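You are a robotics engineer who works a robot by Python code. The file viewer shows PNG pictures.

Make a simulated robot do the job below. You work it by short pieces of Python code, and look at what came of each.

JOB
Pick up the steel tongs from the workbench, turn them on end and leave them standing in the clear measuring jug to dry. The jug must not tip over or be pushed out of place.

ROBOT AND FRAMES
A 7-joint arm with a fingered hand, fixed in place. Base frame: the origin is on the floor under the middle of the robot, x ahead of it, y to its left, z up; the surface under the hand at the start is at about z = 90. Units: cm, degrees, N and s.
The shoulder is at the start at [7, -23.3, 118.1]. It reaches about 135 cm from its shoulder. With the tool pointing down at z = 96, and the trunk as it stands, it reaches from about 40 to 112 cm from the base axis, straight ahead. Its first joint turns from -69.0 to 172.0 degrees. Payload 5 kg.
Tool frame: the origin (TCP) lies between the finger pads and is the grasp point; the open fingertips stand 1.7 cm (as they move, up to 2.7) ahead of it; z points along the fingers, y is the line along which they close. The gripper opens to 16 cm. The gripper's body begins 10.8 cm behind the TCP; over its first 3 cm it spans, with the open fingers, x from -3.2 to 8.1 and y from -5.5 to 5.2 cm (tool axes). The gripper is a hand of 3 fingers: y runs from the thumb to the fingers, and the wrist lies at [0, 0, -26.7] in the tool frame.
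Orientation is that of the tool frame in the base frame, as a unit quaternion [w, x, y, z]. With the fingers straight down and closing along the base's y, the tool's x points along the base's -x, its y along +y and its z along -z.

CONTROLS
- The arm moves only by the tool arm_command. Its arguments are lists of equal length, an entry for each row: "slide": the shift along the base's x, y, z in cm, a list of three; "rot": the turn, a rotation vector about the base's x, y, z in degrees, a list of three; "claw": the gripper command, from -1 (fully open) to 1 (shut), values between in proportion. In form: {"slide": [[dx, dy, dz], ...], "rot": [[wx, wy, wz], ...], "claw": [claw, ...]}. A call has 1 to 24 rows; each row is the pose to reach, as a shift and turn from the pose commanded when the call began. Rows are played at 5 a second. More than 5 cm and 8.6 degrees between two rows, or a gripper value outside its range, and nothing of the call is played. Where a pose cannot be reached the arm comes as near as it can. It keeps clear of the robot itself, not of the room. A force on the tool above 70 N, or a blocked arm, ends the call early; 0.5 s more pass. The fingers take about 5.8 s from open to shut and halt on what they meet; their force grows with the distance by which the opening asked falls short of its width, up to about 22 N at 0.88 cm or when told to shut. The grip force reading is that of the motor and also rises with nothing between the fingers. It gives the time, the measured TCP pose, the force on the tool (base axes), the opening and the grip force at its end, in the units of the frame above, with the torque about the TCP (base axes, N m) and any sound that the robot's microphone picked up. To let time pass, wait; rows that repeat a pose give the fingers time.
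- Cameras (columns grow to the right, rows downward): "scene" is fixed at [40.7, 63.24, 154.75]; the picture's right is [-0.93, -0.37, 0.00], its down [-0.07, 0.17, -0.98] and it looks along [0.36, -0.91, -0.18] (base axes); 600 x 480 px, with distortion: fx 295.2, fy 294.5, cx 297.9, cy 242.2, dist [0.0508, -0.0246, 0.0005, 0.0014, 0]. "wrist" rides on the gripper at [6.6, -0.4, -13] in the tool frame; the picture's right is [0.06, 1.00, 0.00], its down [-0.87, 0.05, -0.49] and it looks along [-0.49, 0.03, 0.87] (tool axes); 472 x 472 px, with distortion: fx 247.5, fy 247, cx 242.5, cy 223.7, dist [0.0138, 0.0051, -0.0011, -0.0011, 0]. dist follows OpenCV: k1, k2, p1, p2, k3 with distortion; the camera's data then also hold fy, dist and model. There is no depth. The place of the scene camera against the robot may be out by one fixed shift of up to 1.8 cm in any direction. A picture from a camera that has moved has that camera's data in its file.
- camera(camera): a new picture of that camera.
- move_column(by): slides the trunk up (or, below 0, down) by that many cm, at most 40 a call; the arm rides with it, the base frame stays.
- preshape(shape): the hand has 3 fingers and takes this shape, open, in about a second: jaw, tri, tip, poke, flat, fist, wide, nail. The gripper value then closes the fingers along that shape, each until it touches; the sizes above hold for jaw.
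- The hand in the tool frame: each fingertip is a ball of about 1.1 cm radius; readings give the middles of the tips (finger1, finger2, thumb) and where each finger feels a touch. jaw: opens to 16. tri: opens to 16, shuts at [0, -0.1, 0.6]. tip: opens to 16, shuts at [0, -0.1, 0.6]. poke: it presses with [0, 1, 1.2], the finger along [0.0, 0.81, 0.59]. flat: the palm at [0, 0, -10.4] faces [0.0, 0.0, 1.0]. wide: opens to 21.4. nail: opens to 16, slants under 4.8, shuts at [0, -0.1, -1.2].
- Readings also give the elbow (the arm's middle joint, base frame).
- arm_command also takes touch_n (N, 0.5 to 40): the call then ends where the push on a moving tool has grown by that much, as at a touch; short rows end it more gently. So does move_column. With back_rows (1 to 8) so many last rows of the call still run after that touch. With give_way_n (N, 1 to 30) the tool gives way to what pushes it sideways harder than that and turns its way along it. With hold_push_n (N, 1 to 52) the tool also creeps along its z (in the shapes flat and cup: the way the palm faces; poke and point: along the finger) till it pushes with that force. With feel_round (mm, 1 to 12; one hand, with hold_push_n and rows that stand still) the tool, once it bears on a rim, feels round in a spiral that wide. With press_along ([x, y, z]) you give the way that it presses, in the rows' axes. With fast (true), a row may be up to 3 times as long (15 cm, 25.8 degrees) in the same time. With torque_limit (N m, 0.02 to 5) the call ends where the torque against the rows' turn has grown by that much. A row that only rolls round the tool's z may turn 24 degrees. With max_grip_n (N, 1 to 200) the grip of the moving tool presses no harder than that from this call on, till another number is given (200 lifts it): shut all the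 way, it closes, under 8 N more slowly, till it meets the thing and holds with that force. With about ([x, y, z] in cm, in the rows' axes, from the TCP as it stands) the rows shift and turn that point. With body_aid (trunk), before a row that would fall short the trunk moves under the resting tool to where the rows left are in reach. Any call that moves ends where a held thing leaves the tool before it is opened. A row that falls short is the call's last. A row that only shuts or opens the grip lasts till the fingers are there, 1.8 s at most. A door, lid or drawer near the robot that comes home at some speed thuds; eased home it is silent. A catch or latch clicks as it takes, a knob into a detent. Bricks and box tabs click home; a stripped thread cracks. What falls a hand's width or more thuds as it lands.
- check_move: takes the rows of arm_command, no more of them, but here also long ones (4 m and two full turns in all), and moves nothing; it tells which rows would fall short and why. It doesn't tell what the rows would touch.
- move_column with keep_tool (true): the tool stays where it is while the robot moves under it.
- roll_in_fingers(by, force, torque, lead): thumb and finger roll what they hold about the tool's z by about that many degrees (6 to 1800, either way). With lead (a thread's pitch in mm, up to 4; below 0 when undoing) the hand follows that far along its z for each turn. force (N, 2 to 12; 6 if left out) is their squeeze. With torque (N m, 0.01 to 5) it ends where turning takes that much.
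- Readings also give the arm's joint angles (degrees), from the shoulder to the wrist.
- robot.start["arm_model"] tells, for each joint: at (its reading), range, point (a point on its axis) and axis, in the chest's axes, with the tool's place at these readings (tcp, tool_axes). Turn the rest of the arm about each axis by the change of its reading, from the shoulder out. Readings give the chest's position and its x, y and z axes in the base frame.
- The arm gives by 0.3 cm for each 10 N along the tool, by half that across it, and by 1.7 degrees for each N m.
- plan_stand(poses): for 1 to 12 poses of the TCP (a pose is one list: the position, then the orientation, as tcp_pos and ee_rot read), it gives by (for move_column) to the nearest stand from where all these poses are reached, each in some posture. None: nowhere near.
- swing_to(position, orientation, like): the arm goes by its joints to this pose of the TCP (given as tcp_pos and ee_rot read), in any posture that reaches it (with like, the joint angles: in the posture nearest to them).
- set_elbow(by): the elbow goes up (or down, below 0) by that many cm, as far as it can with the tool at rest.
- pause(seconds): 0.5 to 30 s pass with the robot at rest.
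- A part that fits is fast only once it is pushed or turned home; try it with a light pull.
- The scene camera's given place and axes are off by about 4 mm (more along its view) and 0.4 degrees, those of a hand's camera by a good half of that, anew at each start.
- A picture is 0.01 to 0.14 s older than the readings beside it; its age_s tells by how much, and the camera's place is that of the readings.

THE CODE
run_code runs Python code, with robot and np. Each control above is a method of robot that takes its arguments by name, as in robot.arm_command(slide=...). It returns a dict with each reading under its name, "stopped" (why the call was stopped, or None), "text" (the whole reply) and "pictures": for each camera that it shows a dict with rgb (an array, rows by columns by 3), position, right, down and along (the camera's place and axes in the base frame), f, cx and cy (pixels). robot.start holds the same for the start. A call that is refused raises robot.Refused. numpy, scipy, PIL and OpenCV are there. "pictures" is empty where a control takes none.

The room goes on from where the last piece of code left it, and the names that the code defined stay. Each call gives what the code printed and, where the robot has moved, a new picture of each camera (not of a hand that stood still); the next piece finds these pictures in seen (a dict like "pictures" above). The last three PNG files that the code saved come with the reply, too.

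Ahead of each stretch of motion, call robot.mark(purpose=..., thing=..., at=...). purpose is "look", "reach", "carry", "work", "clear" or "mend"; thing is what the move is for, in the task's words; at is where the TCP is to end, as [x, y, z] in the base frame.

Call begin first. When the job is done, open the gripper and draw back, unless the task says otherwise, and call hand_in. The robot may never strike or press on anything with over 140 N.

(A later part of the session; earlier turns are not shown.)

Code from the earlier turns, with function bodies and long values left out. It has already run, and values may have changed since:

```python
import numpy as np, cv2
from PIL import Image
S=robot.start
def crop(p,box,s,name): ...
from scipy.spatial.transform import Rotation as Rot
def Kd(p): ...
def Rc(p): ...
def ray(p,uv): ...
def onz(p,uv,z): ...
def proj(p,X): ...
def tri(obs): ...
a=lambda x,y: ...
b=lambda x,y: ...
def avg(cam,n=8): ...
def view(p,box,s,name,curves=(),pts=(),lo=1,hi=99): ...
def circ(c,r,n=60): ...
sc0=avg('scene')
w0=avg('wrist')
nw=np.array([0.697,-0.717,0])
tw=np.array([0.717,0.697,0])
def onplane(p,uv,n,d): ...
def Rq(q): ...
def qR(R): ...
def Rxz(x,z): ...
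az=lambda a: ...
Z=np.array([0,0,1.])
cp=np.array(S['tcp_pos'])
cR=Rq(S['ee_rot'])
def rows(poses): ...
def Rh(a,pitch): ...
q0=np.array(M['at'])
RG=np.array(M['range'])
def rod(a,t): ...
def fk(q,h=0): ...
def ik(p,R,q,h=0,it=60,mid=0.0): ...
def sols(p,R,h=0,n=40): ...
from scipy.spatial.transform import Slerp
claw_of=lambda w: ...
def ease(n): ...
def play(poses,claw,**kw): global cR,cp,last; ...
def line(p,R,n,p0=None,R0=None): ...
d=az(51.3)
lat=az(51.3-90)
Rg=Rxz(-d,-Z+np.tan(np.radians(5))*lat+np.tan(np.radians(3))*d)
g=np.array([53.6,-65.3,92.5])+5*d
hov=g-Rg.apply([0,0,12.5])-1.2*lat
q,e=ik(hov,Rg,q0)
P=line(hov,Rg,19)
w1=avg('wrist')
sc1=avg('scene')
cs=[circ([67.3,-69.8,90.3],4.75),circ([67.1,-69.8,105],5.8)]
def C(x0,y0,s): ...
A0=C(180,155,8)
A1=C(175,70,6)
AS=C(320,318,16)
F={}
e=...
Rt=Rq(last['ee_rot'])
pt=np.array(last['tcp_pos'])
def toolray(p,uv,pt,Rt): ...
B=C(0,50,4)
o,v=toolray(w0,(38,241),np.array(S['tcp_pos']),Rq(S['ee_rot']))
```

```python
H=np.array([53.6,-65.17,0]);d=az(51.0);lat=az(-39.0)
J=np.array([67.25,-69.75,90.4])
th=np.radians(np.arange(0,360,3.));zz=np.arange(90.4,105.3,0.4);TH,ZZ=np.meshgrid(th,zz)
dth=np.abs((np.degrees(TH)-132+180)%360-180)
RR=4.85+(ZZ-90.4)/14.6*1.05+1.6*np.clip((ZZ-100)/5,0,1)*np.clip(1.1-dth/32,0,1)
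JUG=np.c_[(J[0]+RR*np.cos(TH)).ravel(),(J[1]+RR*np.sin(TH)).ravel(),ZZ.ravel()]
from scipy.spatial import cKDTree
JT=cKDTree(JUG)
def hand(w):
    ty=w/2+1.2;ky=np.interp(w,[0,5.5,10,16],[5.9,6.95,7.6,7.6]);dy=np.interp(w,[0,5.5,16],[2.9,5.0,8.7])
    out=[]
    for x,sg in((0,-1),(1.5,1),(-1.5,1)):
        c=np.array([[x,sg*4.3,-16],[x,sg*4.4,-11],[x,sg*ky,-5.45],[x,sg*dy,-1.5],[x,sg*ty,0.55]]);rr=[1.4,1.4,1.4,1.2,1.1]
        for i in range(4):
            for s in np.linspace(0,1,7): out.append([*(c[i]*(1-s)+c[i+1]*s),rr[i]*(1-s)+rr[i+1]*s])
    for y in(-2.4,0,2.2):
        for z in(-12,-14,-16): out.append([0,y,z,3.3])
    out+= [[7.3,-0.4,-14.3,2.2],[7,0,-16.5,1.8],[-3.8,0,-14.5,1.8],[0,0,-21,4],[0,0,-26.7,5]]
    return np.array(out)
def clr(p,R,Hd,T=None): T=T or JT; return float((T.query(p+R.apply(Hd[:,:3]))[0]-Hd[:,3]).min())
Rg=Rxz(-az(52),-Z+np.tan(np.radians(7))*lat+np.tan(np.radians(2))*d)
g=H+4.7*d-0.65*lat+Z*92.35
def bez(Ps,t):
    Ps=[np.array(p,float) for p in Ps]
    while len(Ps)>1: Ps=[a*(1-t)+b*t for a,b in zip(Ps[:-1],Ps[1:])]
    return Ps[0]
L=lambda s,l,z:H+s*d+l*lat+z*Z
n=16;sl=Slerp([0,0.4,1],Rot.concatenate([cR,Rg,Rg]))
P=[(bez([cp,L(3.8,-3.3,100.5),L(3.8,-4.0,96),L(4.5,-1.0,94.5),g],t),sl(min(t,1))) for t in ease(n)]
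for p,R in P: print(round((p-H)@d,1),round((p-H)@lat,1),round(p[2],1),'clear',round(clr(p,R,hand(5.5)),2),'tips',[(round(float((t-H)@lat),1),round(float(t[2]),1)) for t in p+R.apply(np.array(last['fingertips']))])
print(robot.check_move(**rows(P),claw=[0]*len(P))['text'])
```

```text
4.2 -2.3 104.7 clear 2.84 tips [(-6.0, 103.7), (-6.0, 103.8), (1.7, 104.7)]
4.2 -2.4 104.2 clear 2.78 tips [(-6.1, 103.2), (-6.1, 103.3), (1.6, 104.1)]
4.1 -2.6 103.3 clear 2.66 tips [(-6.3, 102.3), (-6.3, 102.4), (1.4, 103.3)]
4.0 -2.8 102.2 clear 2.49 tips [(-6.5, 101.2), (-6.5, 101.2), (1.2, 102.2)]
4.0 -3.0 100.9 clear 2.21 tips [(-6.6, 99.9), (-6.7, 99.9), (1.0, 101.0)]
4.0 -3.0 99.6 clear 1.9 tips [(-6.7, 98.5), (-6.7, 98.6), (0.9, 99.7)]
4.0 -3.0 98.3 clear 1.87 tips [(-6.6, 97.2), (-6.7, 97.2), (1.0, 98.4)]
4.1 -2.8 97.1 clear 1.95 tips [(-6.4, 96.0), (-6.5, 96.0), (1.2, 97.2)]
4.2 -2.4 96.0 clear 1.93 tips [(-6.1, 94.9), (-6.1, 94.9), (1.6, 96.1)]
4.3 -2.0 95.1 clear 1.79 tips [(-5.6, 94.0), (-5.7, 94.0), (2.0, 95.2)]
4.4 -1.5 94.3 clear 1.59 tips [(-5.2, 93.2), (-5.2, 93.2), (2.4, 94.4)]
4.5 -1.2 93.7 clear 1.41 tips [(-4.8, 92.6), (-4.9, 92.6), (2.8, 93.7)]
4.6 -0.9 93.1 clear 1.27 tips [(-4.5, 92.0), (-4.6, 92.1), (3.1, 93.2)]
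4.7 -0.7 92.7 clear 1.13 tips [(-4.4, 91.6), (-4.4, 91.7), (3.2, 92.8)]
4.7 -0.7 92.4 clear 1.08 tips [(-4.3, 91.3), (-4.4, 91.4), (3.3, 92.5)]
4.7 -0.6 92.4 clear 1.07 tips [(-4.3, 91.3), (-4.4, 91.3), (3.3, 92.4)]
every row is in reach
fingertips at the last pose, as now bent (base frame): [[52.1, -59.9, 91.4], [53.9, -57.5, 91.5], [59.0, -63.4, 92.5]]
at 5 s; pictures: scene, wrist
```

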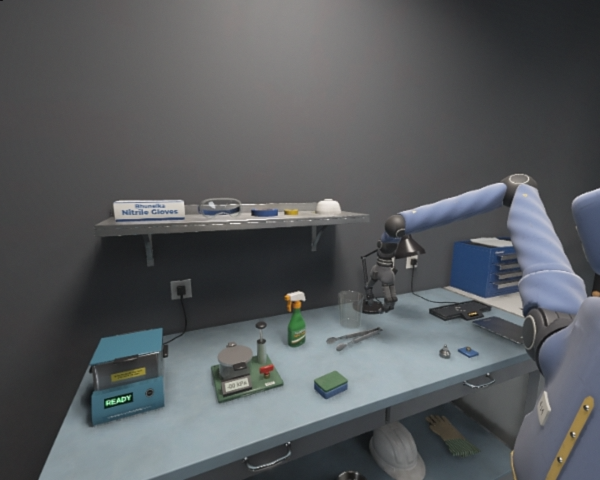

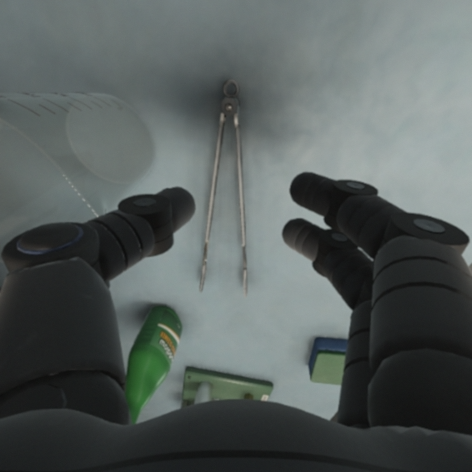

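```python
Rm_=Rg
Rg=Rxz(-az(52),-Z+np.tan(np.radians(4))*lat+np.tan(np.radians(1.5))*d)
g=L(4.7,-0.45,92.4)
n=18;sl=Slerp([0,0.45,1],Rot.concatenate([cR,Rm_,Rg]))
ts=ease(n)*0.6+0.4*np.arange(1,n+1)/n
P=[(bez([cp,L(3.8,-3.3,100.5),L(3.8,-4.0,96),L(4.5,-0.8,94.8),g],t),sl(min(t,1))) for t in ts]
print([round(clr(p,R,hand(4.9)),2) for p,R in P])
r=play(P,claw_of(4.9),touch_n=3)
w2=avg('wrist',4);sc2=avg('scene',4)
view(w2,(0,60,472,400),3,'a.png',pts=[list(F.values())],lo=0)
view(sc2,(320,260,430,360),10,'b.png')
```

```text
[2.99, 2.9, 2.76, 2.57, 2.34, 2.06, 1.91, 1.94, 1.96, 1.9, 1.76, 1.57, 1.36, 1.19, 1.01, 0.84, 0.74, 0.69]
clock: 10.6
tcp_pos: [55.88, -61.27, 92.56]
ee_rot: [0.028, -0.438, 0.898, -0.024]
ft_force: [0.2, -0.3, 0.2]
wrist_torque: [0.01, 0.01, -0.01]
width: 4.73
grip_force: 0.0
shape: jaw
fingertips: [[1.46, 3.56, 0.77], [-1.5, 3.51, 0.67], [0.01, -3.6, 0.51]]
joint angles: [-9.3, 123.7, -6.1, 120.0, -55.9, 16.9, -14.4]
elbow: [15.5, -70.46, 148.05]
joints allow a turn about the tool's z of: [190.0, -160.0]
trunk travel left (down, up): [-57.1, 36.9]
chest position: [0.34, -0.72, 117.96]
chest axes: [[1.0, 0.0, -0.0024], [0.0, 1.0, 0.006], [0.0024, -0.006, 1.0]]
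at 11 s; pictures: scene, wrist, a.png, b.png
```

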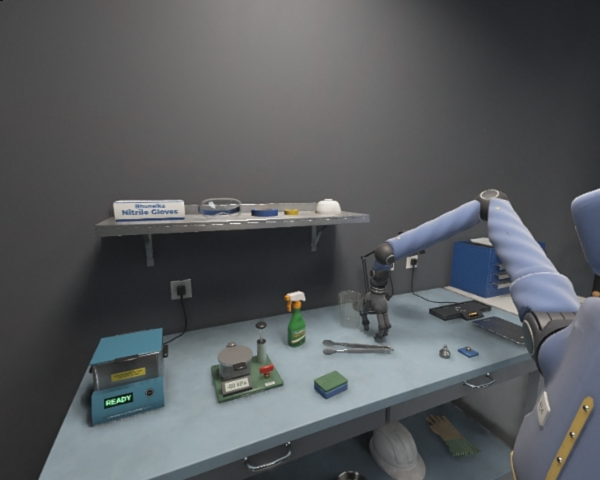

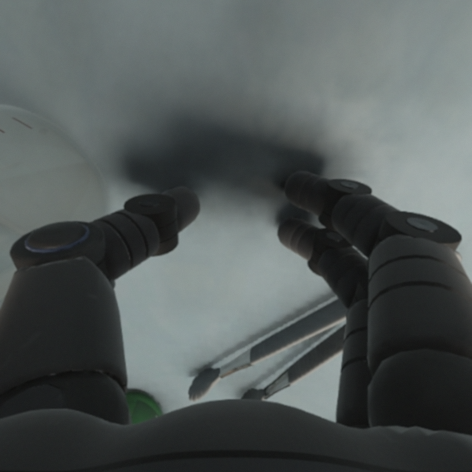

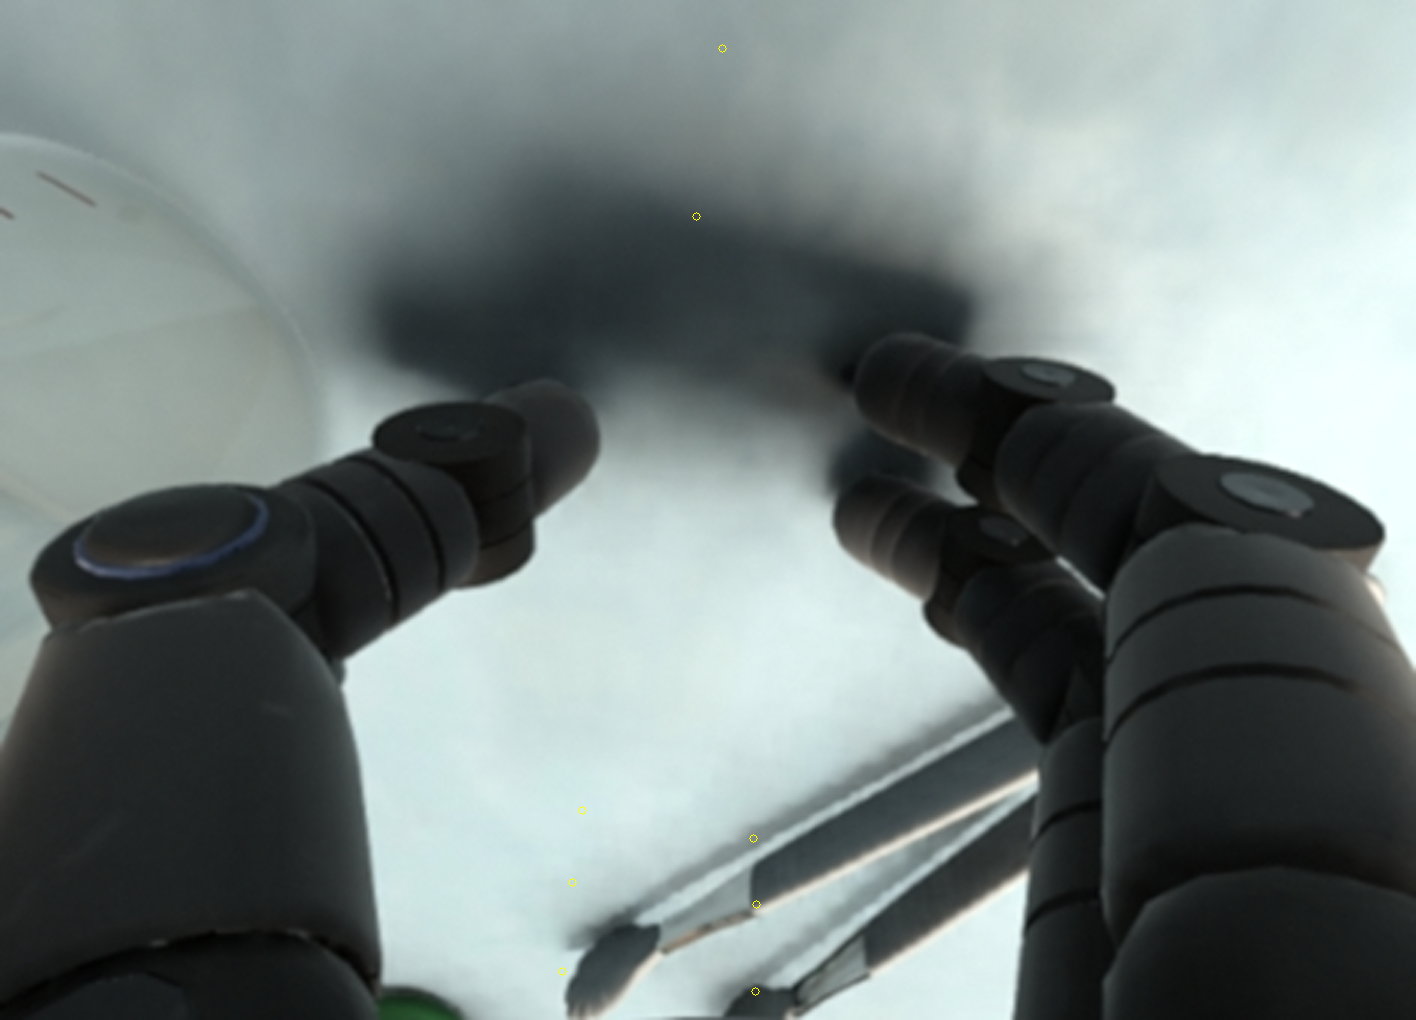

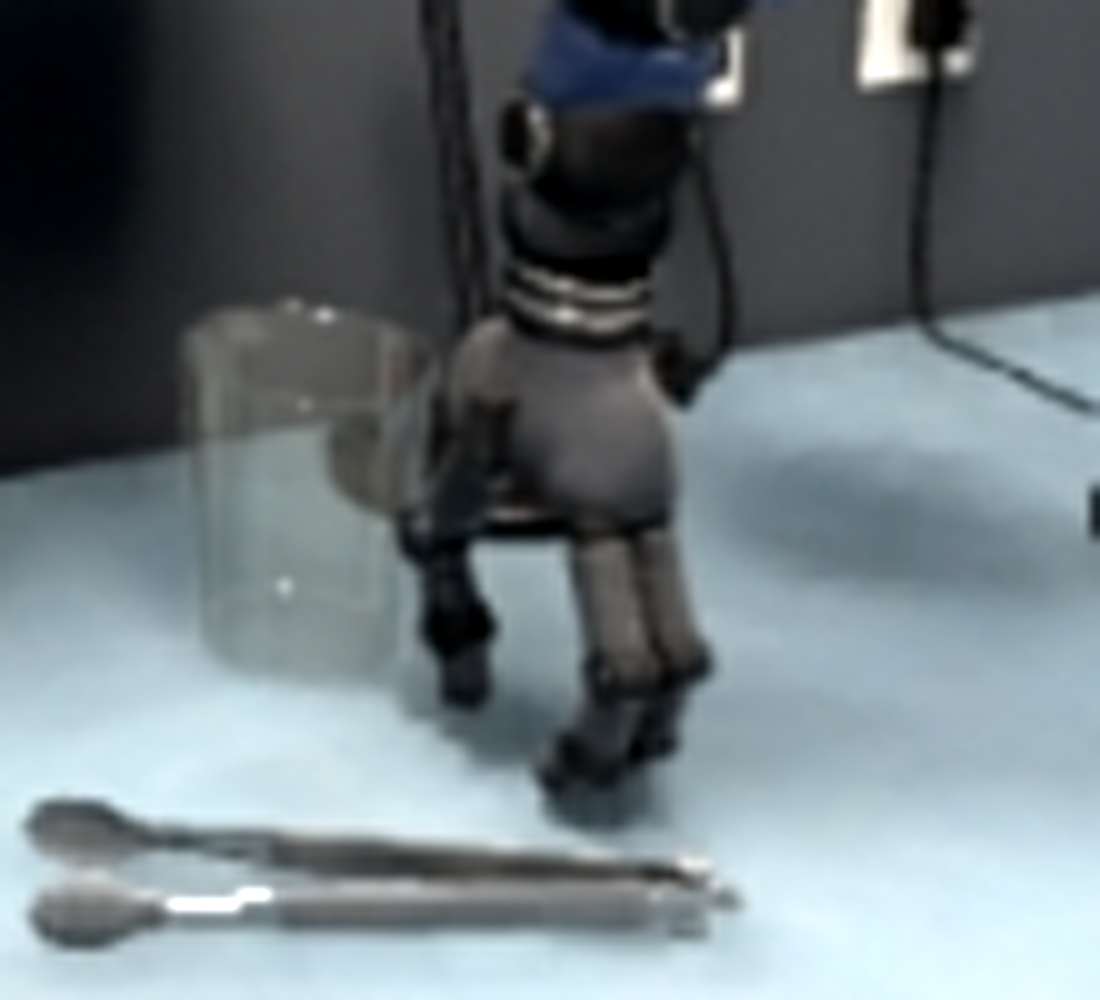

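```python
print(last['stopped'])
S2=C(320,260,10);W2=C(0,60,3)
# scene-camera bias on these features, from the first pose
old={'rivet':(935,160),'ringend':(1008,195),'farEnd':(425,278),'nearEnd':(545,335),'farTip':(100,375),'nearTip':(260,497)}
new={'rivet':(690,862),'ringend':(745,900),'farEnd':(268,830),'nearEnd':(275,890),'farTip':(22,825),'nearTip':(28,915)}
G={}
for k in new:
    bias=proj(sc0,F[k])[0]-np.array(AS(*old[k]))
    G[k]=onz(sc2,np.array(S2(*new[k]))+bias,F[k][2]);print(k,F[k],G[k])
for k,uv in [('farEnd',(757,908)),('nearEnd',(870,973)),('farOval',(662,950)),('farTip',(570,1012)),('rivet',(1375,590))]: print(k,onz(w2,W2(*uv),F[k][2]))
cs=[circ([67.3,-69.8,90.3],4.75),circ([67.1,-69.8,105],5.8)]
view(sc2,(325,280,385,340),16,'a.png',cs)
view(w2,(0,0,472,472),2,'b.png',cs[:1],lo=0)
Image.fromarray(np.clip(np.abs(sc2['f32']-sc0['f32'])*4,0,255).astype(np.uint8)).resize((1200,960)).save('c.png')
```

```text
None
rivet [ 53.62 -65.17  93.16] [ 47.87 -50.88  93.16]
ringend [ 52.09 -66.84  91.74] [ 46.06 -51.44  91.74]
farEnd [ 65.51 -54.17  92.63] [ 64.01 -47.94  92.63]
nearEnd [ 61.67 -51.36  93.06] [ 62.49 -42.62  93.06]
farTip [ 72.53 -47.14  92.05] [ 73.83 -45.68  92.05]
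nearTip [ 67.21 -42.97  92.04] [ 71.61 -39.24  92.04]
farEnd [ 63.8  -47.98  92.63]
nearEnd [ 62.19 -44.08  93.06]
farOval [ 68.45 -46.7   92.13]
farTip [ 74.17 -44.81  92.05]
rivet [ 46.75 -52.27  93.16]
at 11 s; pictures: a.png, b.png, c.png
```

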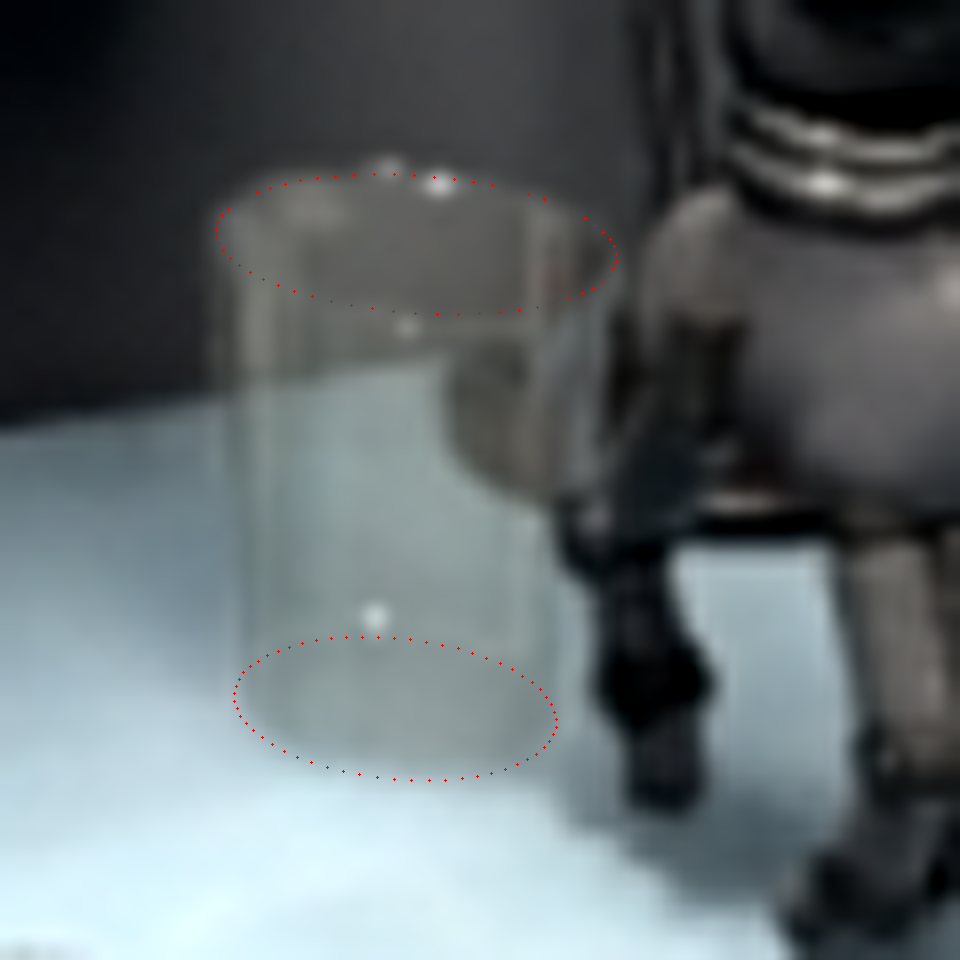

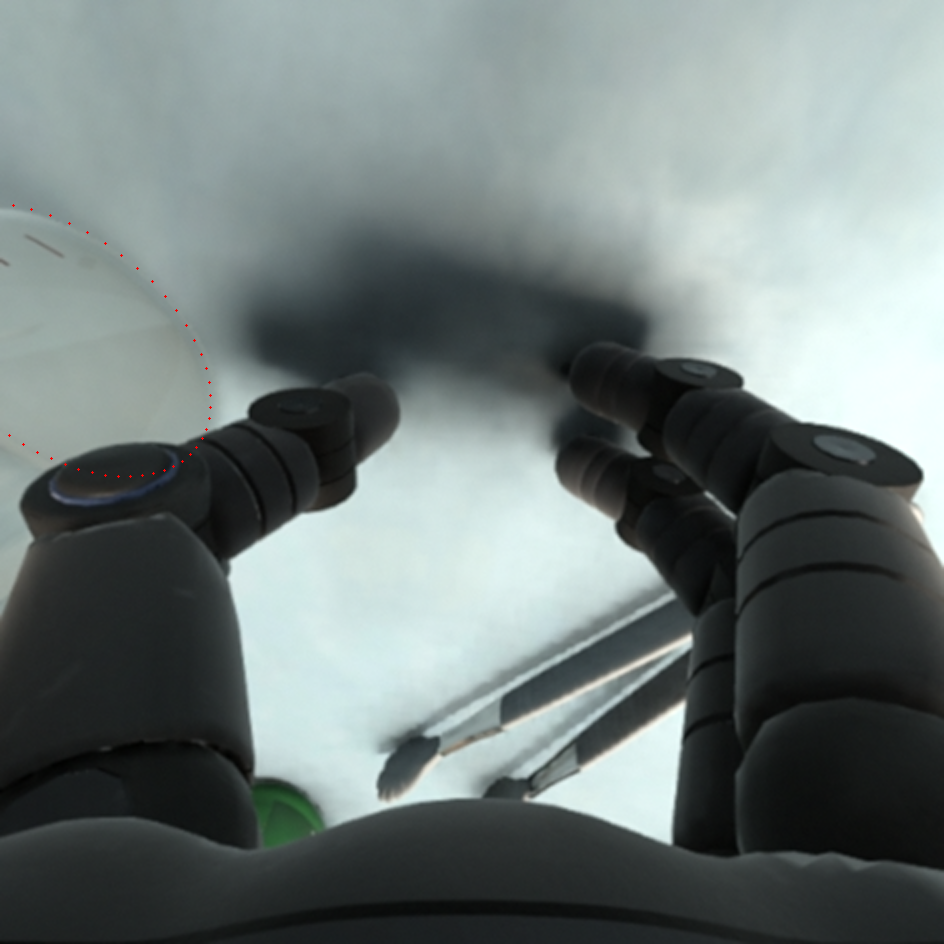

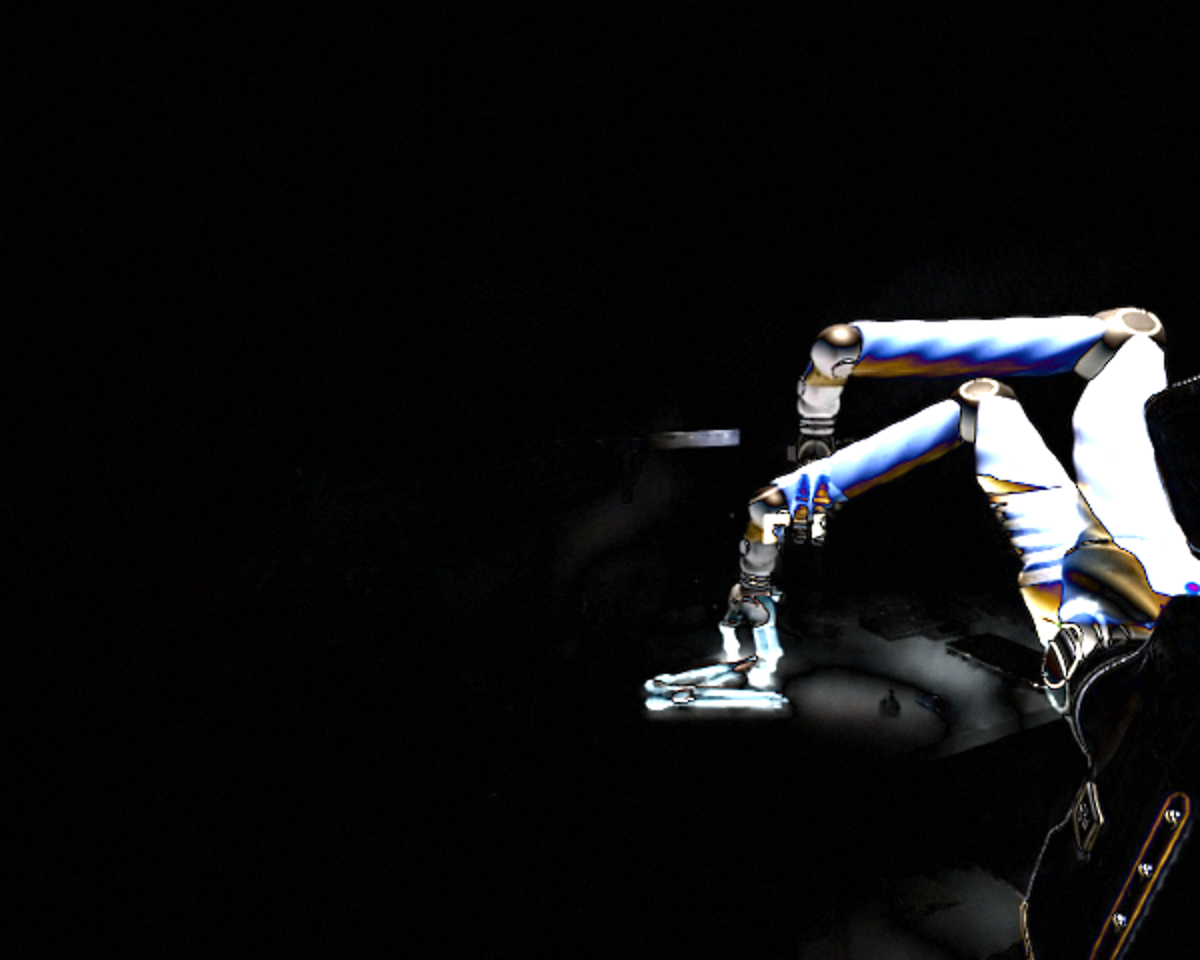

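```python
H=np.array([47.6,-51.2,0]);d=az(19.5);lat=az(19.5-90)
def tongs_pts():  # (s, lateral, up) from the hinge centre
    out=[]
    for s in np.arange(-2.3,26.1,0.5):
        hw=0.85 if s<1 else 0.82+(s-1)*0.112
        hh=0.2 if s<-0.9 else 1.45 if s<1 else 1.0 if s<16.2 else 0.7 if s<20.5 else max(0.3,1.65*np.sqrt(max(0,1-((s-23.2)/2.8)**2)))
        for l in(-hw,hw):
            for u in(-hh,0,hh): out.append([s,l,u])
    return np.array(out)
TP=tongs_pts();TT=cKDTree(np.array([L(s,l,91.8+u) for s,l,u in TP]))
Rg=Rxz(-az(20),-Z);g=L(5,0,92.4);hov=g+[0,0,6.0]
n=12;sl=Slerp([0,1],Rot.concatenate([cR,Rg]))
P=[(bez([cp,cp+[-2.8,2.5,4.5],hov+[0,-4,1.5],hov],t),sl(min(t,1))) for t in ease(n)]
W=[4.9]*4+[6.5]*8
print([round(clr(p,R,hand(w)),1) for (p,R),w in zip(P,W)]);ct=[round(clr(p,R,hand(w),TT),1) for (p,R),w in zip(P,W)];print(ct)
ck=robot.check_move(**rows(P),claw=[0]*len(P))['text'];print(ck)
if min(ct)>2 and ck.startswith('every'):
    robot.mark(purpose='mend',thing='steel tongs',at=list(map(float,g)))
    r=play(P,[claw_of(w) for w in W])
    w3=avg('wrist',4);sc3=avg('scene',4)
    view(w3,(150,70,340,370),5,'a.png',lo=0)
```

```text
[0.9, 1.4, 2.1, 2.8, 3.4, 4.4, 5.6, 6.8, 7.9, 8.8, 9.4, 9.6]
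[4.7, 4.5, 4.2, 3.7, 2.7, 3.0, 3.4, 3.9, 4.4, 4.7, 4.8, 4.8]
every row is in reach
fingertips at the last pose, as now bent (base frame): [[49.6, -46.7, 97.9], [52.4, -45.6, 97.9], [53.4, -52.8, 98.1]]
clock: 13.4
tcp_pos: [52.2, -49.48, 98.66]
ee_rot: [0.0, -0.174, 0.985, -0.002]
ft_force: [0.1, -0.5, 0.2]
wrist_torque: [-0.03, -0.01, 0.04]
width: 6.31
grip_force: 0.1
shape: jaw
fingertips: [[1.46, 4.26, 0.72], [-1.56, 4.28, 0.71], [0.05, -4.35, 0.5]]
joint angles: [-9.2, 128.2, 5.4, 129.6, -60.2, 24.0, 31.2]
elbow: [16.27, -67.28, 152.08]
joints allow a turn about the tool's z of: [140.0, -200.0]
trunk travel left (down, up): [-57.1, 36.9]
chest position: [0.3, -0.74, 117.94]
chest axes: [[1.0, 0.0, -0.0025], [0.0, 1.0, 0.0053], [0.0025, -0.0053, 1.0]]
at 13 s; pictures: scene, wrist, a.png
```

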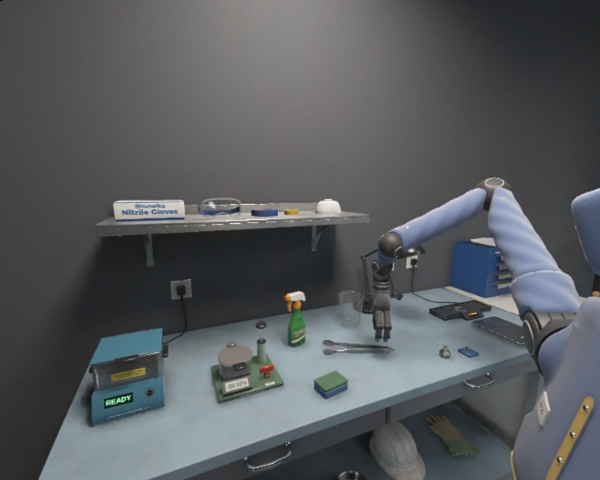

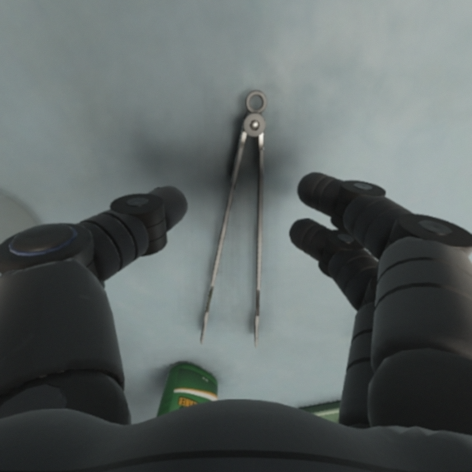

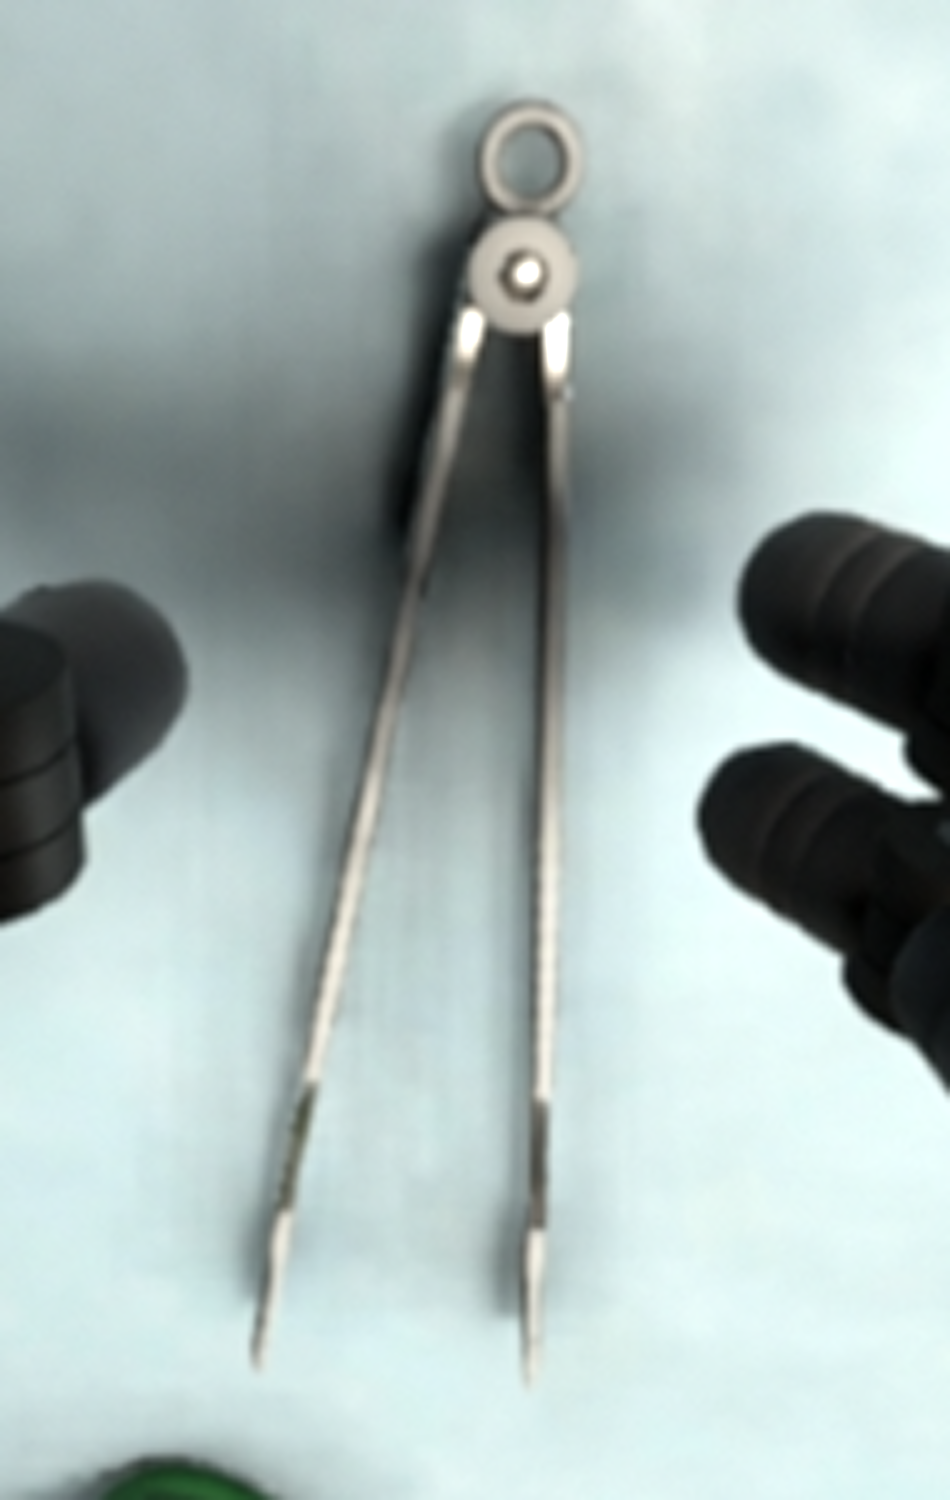

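```python
W3=C(150,70,5)
u3={'rivet':(524,273),'ringend':(532,100),'farEnd':(312,1082),'nearEnd':(542,1098),'farOval':(283,1213),'nearOval':(535,1230),'farTip':(257,1370),'nearTip':(528,1388)}
for k,uv in [('farEnd',(757,908)),('nearEnd',(870,973)),('farOval',(662,950)),('farTip',(570,1012))]: print(k,tri([(w2,W2(*uv)),(w3,W3(*u3[k]))]))
for k in new: print(k,tri([(sc2,S2(*new[k])),(w3,W3(*u3[k]))]))
zs={'rivet':93.2,'ringend':91.7,'farEnd':92.7,'nearEnd':92.7,'farOval':92.2,'nearOval':92.2,'farTip':92.05,'nearTip':92.05}
G={k:onz(w3,W3(*u3[k]),zs[k]) for k in u3};print(G)
m=(G['farTip']+G['nearTip'])/2-G['rivet'];print(np.degrees(np.arctan2(m[1],m[0])),np.linalg.norm(m[:2]),np.linalg.norm(G['farTip']-G['nearTip']))
# height of the far arm's edges, seen from the side in the previous wrist picture
nn=np.cross(G['farTip']-G['farEnd'],Z);nn/=np.linalg.norm(nn)
for n_,uv in [('top',(757,908)),('bottom',(755,864)),('top2',(1000,792)),('bottom2',(990,724)),('oval low',(608,932)),('oval top',(622,990))]: print(n_,onplane(w2,W2(*uv),nn,nn@G['farEnd']))
```

```text
farEnd (array([ 64.01, -47.78,  92.55]), [0.1, 0.1])
nearEnd (array([ 62.61, -43.23,  92.59]), [0.0, 0.0])
farOval (array([ 68.27, -46.94,  92.32]), [0.05, 0.05])
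farTip (array([ 73.18, -45.79,  92.71]), [0.07, 0.07])
rivet (array([ 47.9 , -50.46,  93.35]), [0.19, 0.19])
ringend (array([ 45.9 , -51.18,  91.79]), [0.25, 0.25])
farEnd (array([ 63.9 , -47.79,  92.68]), [0.1, 0.1])
nearEnd (array([ 62.54, -43.27,  92.67]), [0.01, 0.01])
farTip (array([ 73.7 , -45.58,  92.13]), [0.25, 0.25])
nearTip (array([ 71.54, -39.19,  92.15]), [0.31, 0.31])
{'rivet': array([ 48.1 , -50.44,  93.2 ]), 'ringend': array([ 46.15, -51.16,  91.7 ]), 'farEnd': array([ 64.01, -47.8 ,  92.7 ]), 'nearEnd': array([ 62.5 , -43.28,  92.7 ]), 'farOval': array([ 68.48, -46.91,  92.2 ]), 'nearOval': array([ 66.69, -41.45,  92.2 ]), 'farTip': array([ 74.25, -45.56,  92.05]), 'nearTip': array([ 72.17, -39.05,  92.05])}
17.95530221018285 26.39483824747158 6.835698743523862
top [ 63.91 -47.82  92.52]
bottom [ 64.08 -47.78  91.04]
top2 [ 55.39 -49.69  92.83]
bottom2 [ 55.13 -49.74  90.81]
oval low [ 71.74 -46.11  90.43]
oval top [ 70.19 -46.45  92.86]
at 13 s; pictures: none, as the robot has not moved
```

```python
H=np.array([48.05,-50.45,0]);d=az(18);lat=az(18-90)
Rg=Rxz(-az(19),-Z-np.tan(np.radians(1.5))*lat);g=L(5,0,92.25)+[0.1,-0.03,0]
robot.mark(purpose='reach',thing='steel tongs',at=list(map(float,g)))
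n=10;sl=Slerp([0,1],Rot.concatenate([cR,Rg]))
P=[(bez([cp,g+[0,0,3],g],t),sl(min(t,1))) for t in 0.5*ease(n)+0.5*np.arange(1,n+1)/n]
r=play(P,claw_of(5.0),touch_n=3)
```

```text
clock: 16.5
tcp_pos: [52.67, -48.68, 92.39]
ee_rot: [-0.001, -0.166, 0.986, 0.015]
ft_force: [0.0, -0.5, 0.5]
wrist_torque: [-0.01, -0.03, 0.02]
width: 4.88
grip_force: 0.0
shape: jaw
fingertips: [[1.46, 3.51, 0.61], [-1.53, 3.56, 0.61], [0.01, -3.72, 0.47]]
joint angles: [-16.0, 125.6, 5.7, 129.4, -56.9, 19.0, 32.8]
elbow: [19.75, -68.73, 148.42]
joints allow a turn about the tool's z of: [140.0, -200.0]
trunk travel left (down, up): [-57.1, 36.9]
chest position: [0.31, -0.75, 117.94]
chest axes: [[1.0, 0.0, -0.0026], [0.0, 1.0, 0.0054], [0.0026, -0.0054, 1.0]]
at 16 s; pictures: scene, wrist
```

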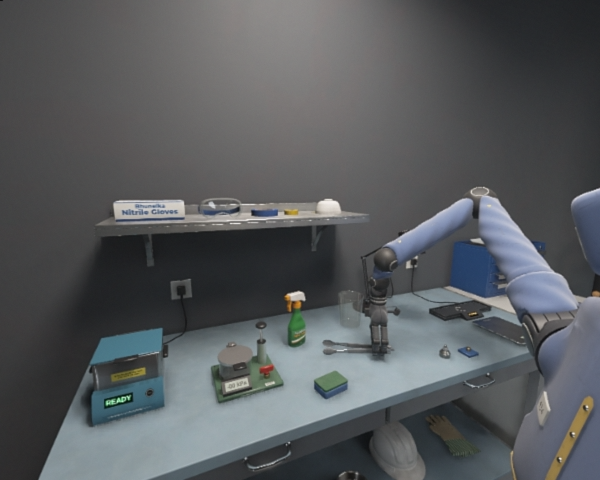

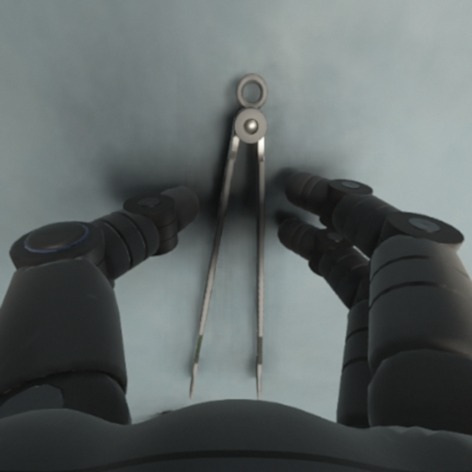

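```python
w4=seen['wrist'];r4=last
r=play([(cp,cR)]*2,1.0)
```

```text
clock: 18.6
tcp_pos: [52.67, -48.69, 92.37]
ee_rot: [-0.001, -0.166, 0.986, 0.015]
ft_force: [-0.1, 0.3, 0.6]
mean force: [-0.08, 0.04, 0.17]
wrist_torque: [0.04, -0.01, 0.05]
width: 1.49
grip_force: 15.1
shape: jaw
fingertips: [[1.44, 1.73, 0.54], [-1.58, 1.8, 0.49], [-0.02, -1.54, 0.33]]
touch: [[1.5, 0.88, 0.37], [-1.57, 0.98, 0.47], [-0.01, -0.56, 0.43]]
joint angles: [-16.0, 125.6, 5.7, 129.4, -56.9, 19.0, 32.7]
elbow: [19.75, -68.73, 148.42]
joints allow a turn about the tool's z of: [140.0, -200.0]
trunk travel left (down, up): [-57.1, 36.9]
chest position: [0.32, -0.74, 117.94]
chest axes: [[1.0, 0.0, -0.0026], [0.0, 1.0, 0.0054], [0.0026, -0.0054, 1.0]]
at 19 s; pictures: scene, wrist
```

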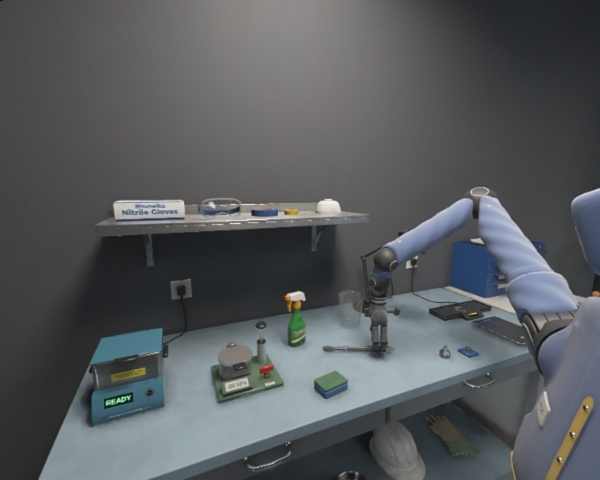

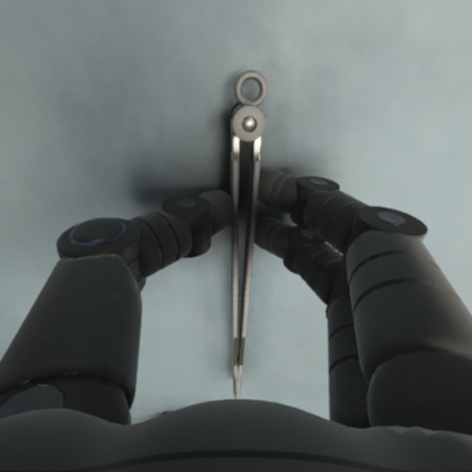

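```python
w5=seen['wrist'];r5=last
def Rpr(a,pit,roll): return Rh(a,pit)*Rot.from_euler('z',roll,degrees=True)
def shelf_d(X):
    X=np.atleast_2d(X);dd=np.maximum(0,88-X@nw);dt=np.maximum(0,-5-X@tw);dz=np.maximum(0,np.maximum(139.3-X[:,2],X[:,2]-144));return np.sqrt(dd**2+dt**2+dz**2)
TG=np.array([[x,0,0.5,1.6 if -20<x<-15 else 1.0] for x in np.linspace(-20.3,6.3,20)])
def evalpath(P,q,w=1.5,verbose=False):
    out=[];Hd=np.r_[hand(w),TG]
    for p,R in P:
        qn,e=ik(p,R,q,mid=0.03);dq=np.abs(qn-q).max();q=qn;pts=fk(q)[2]
        X=p+R.apply(Hd[:,:3]);arm=np.array([pts[3]*(1-s)+pts[4]*s for s in np.linspace(0,1,8)]+[(pts[4]+pts[5])/2])
        sp=np.sqrt(np.sum((X[:,:2]-[84.3,-43.4])**2,1)+np.maximum(0,X[:,2]-111)**2)-Hd[:,3]-5
        row=[e,dq,np.minimum(q-RG[:,0],RG[:,1]-q).min(),(shelf_d(X)-Hd[:,3]).min(),shelf_d(arm).min()-6,clr(p,R,Hd),sp.min(),(X[:,2]-Hd[:,3]).min()-90.3]
        out.append(row)
        if verbose: print(p,'tip',p+R.apply([-21.2,0,.5]),q.round(0),np.round(row[3:],1))
    return np.array(out),q
qg=np.array(last['joint angles'])
p1=cp+[0.3,-0.8,7];R1=cR
def carry(a_,k,n=24,p0=None,R0=None,pe=None):
    p0=p1 if p0 is None else p0;R0=R1 if R0 is None else R0
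    roll0=(Rh(a_,89.999).inv()*R0).as_rotvec(degrees=True)[2];res=(Rpr(a_,89.999,roll0).inv()*R0).as_rotvec()
    pe=np.array([J[0],J[1],128.8]) if pe is None else pe
    P=[]
    for t in 0.6*ease(n)+0.4*np.arange(1,n+1)/n:
        u=min(1,t/0.93);fa=u+k*u*(1-u);fb=u+0.3*u*(1-u)
        P.append((bez([p0,p0+[3,-6,10],[60,-63,pe[2]-1],pe],t),Rpr(a_,89.999*(1-fa),roll0*(1-fb))*Rot.from_rotvec(res*(1-u))))
    return P
q1,_=ik(p1,R1,qg)
for a_ in (-5,-12,-20):
    for k in (-0.4,0,0.4):
        P=carry(a_,k,23);o,q=evalpath(P,q1)
        print(a_,k,o[:,:2].max(0),o[:,2:].min(0),q.round(0),robot.check_move(**rows([(p1,R1)]+P),claw=[1]*24)['text'].split('\n')[0][:130])
```

```text
-5 -0.4 [ 0.   10.89] [ 6.3   3.2  11.96  1.83  6.37  7.79] [  58.  116.  -56.  125.   -1.  -18. -166.] every row is in reach
-5 0 [ 0.   11.49] [ 6.21  3.2  12.95  1.67  6.37  7.89] [  59.  116.  -56.  125.   -1.  -18. -166.] every row is in reach
-5 0.4 [ 0.   12.31] [ 6.08  3.2  13.19  1.35  6.37  7.81] [  60.  116.  -57.  125.   -1.  -18. -166.] every row is in reach
-12 -0.4 [ 0.   11.18] [ 8.61  3.2  12.28  1.81  6.33  7.77] [  56.  115.  -53.  128.   -4.  -29. -163.] every row is in reach
-12 0 [ 0.   11.19] [ 8.47  3.2  13.01  1.59  6.33  7.9 ] [  57.  115.  -53.  128.   -5.  -29. -164.] every row is in reach
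-12 0.4 [ 0.   12.11] [ 5.7   3.2  13.28  1.25  6.33  7.83] [  58.  115.  -54.  128.   -5.  -29. -164.] every row is in reach
-20 -0.4 [ 0.   12.84] [10.34  3.2  12.52  1.79  6.29  7.74] [  51.  114.  -46.  130.  -10.  -41. -159.] every row is in reach
-20 0 [ 0.   11.54] [ 7.96  3.2  13.07  1.49  6.29  7.9 ] [  52.  114.  -46.  130.  -10.  -41. -159.] every row is in reach
-20 0.4 [ 0.   11.87] [ 4.1   3.2  13.36  1.13  6.29  7.86] [  53.  113.  -47.  130.  -11.  -41. -159.] every row is in reach
at 19 s; pictures: scene, wrist
```

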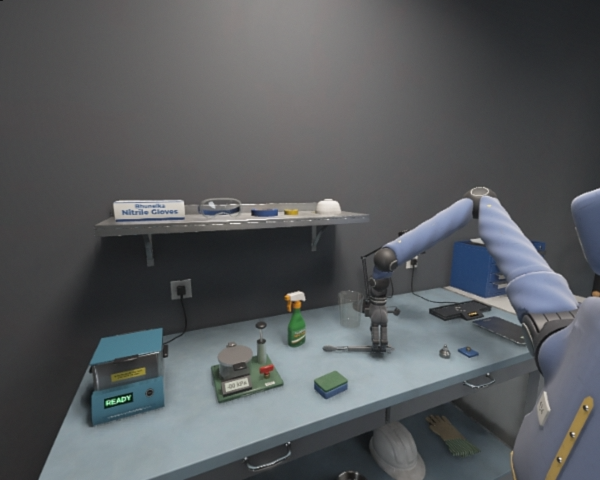

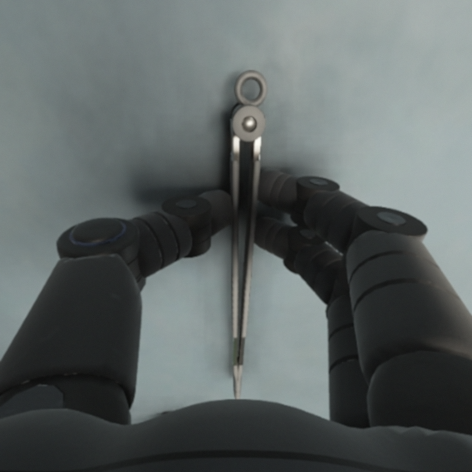

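```python
robot.mark(purpose='carry',thing='steel tongs',at=[float(J[0]),float(J[1]),128.8])
r=play(line(p1,R1,7),1.0)
w6=avg('wrist',3);sc6=avg('scene',3)
pt=np.array(last['tcp_pos']);Rt=Rq(last['ee_rot'])
view(sc6,(310,290,410,360),10,'a.png',pts=[pt+Rt.apply([[-21.3,0,0.3],[7,0,0.6]])])
```

```text
clock: 20.5
tcp_pos: [53.07, -49.7, 99.28]
ee_rot: [-0.004, -0.166, 0.986, 0.015]
ft_force: [0.5, -0.5, -2.0]
wrist_torque: [-0.04, 0.08, -0.04]
width: 1.24
grip_force: 21.8
shape: jaw
fingertips: [[1.52, 1.51, 0.51], [-1.46, 1.72, 0.56], [0.02, -1.33, 0.4]]
touch: [[1.48, 0.78, 0.34], [-1.51, 0.92, 0.57], [0.06, -0.53, 0.53]]
joint angles: [-9.4, 127.9, 5.8, 127.5, -60.5, 26.6, 30.6]
elbow: [16.45, -67.24, 151.85]
joints allow a turn about the tool's z of: [140.0, -200.0]
trunk travel left (down, up): [-57.1, 36.9]
chest position: [0.31, -0.75, 117.94]
chest axes: [[1.0, 0.0, -0.0025], [0.0, 1.0, 0.0054], [0.0025, -0.0054, 1.0]]
at 20 s; pictures: scene, wrist, a.png
```

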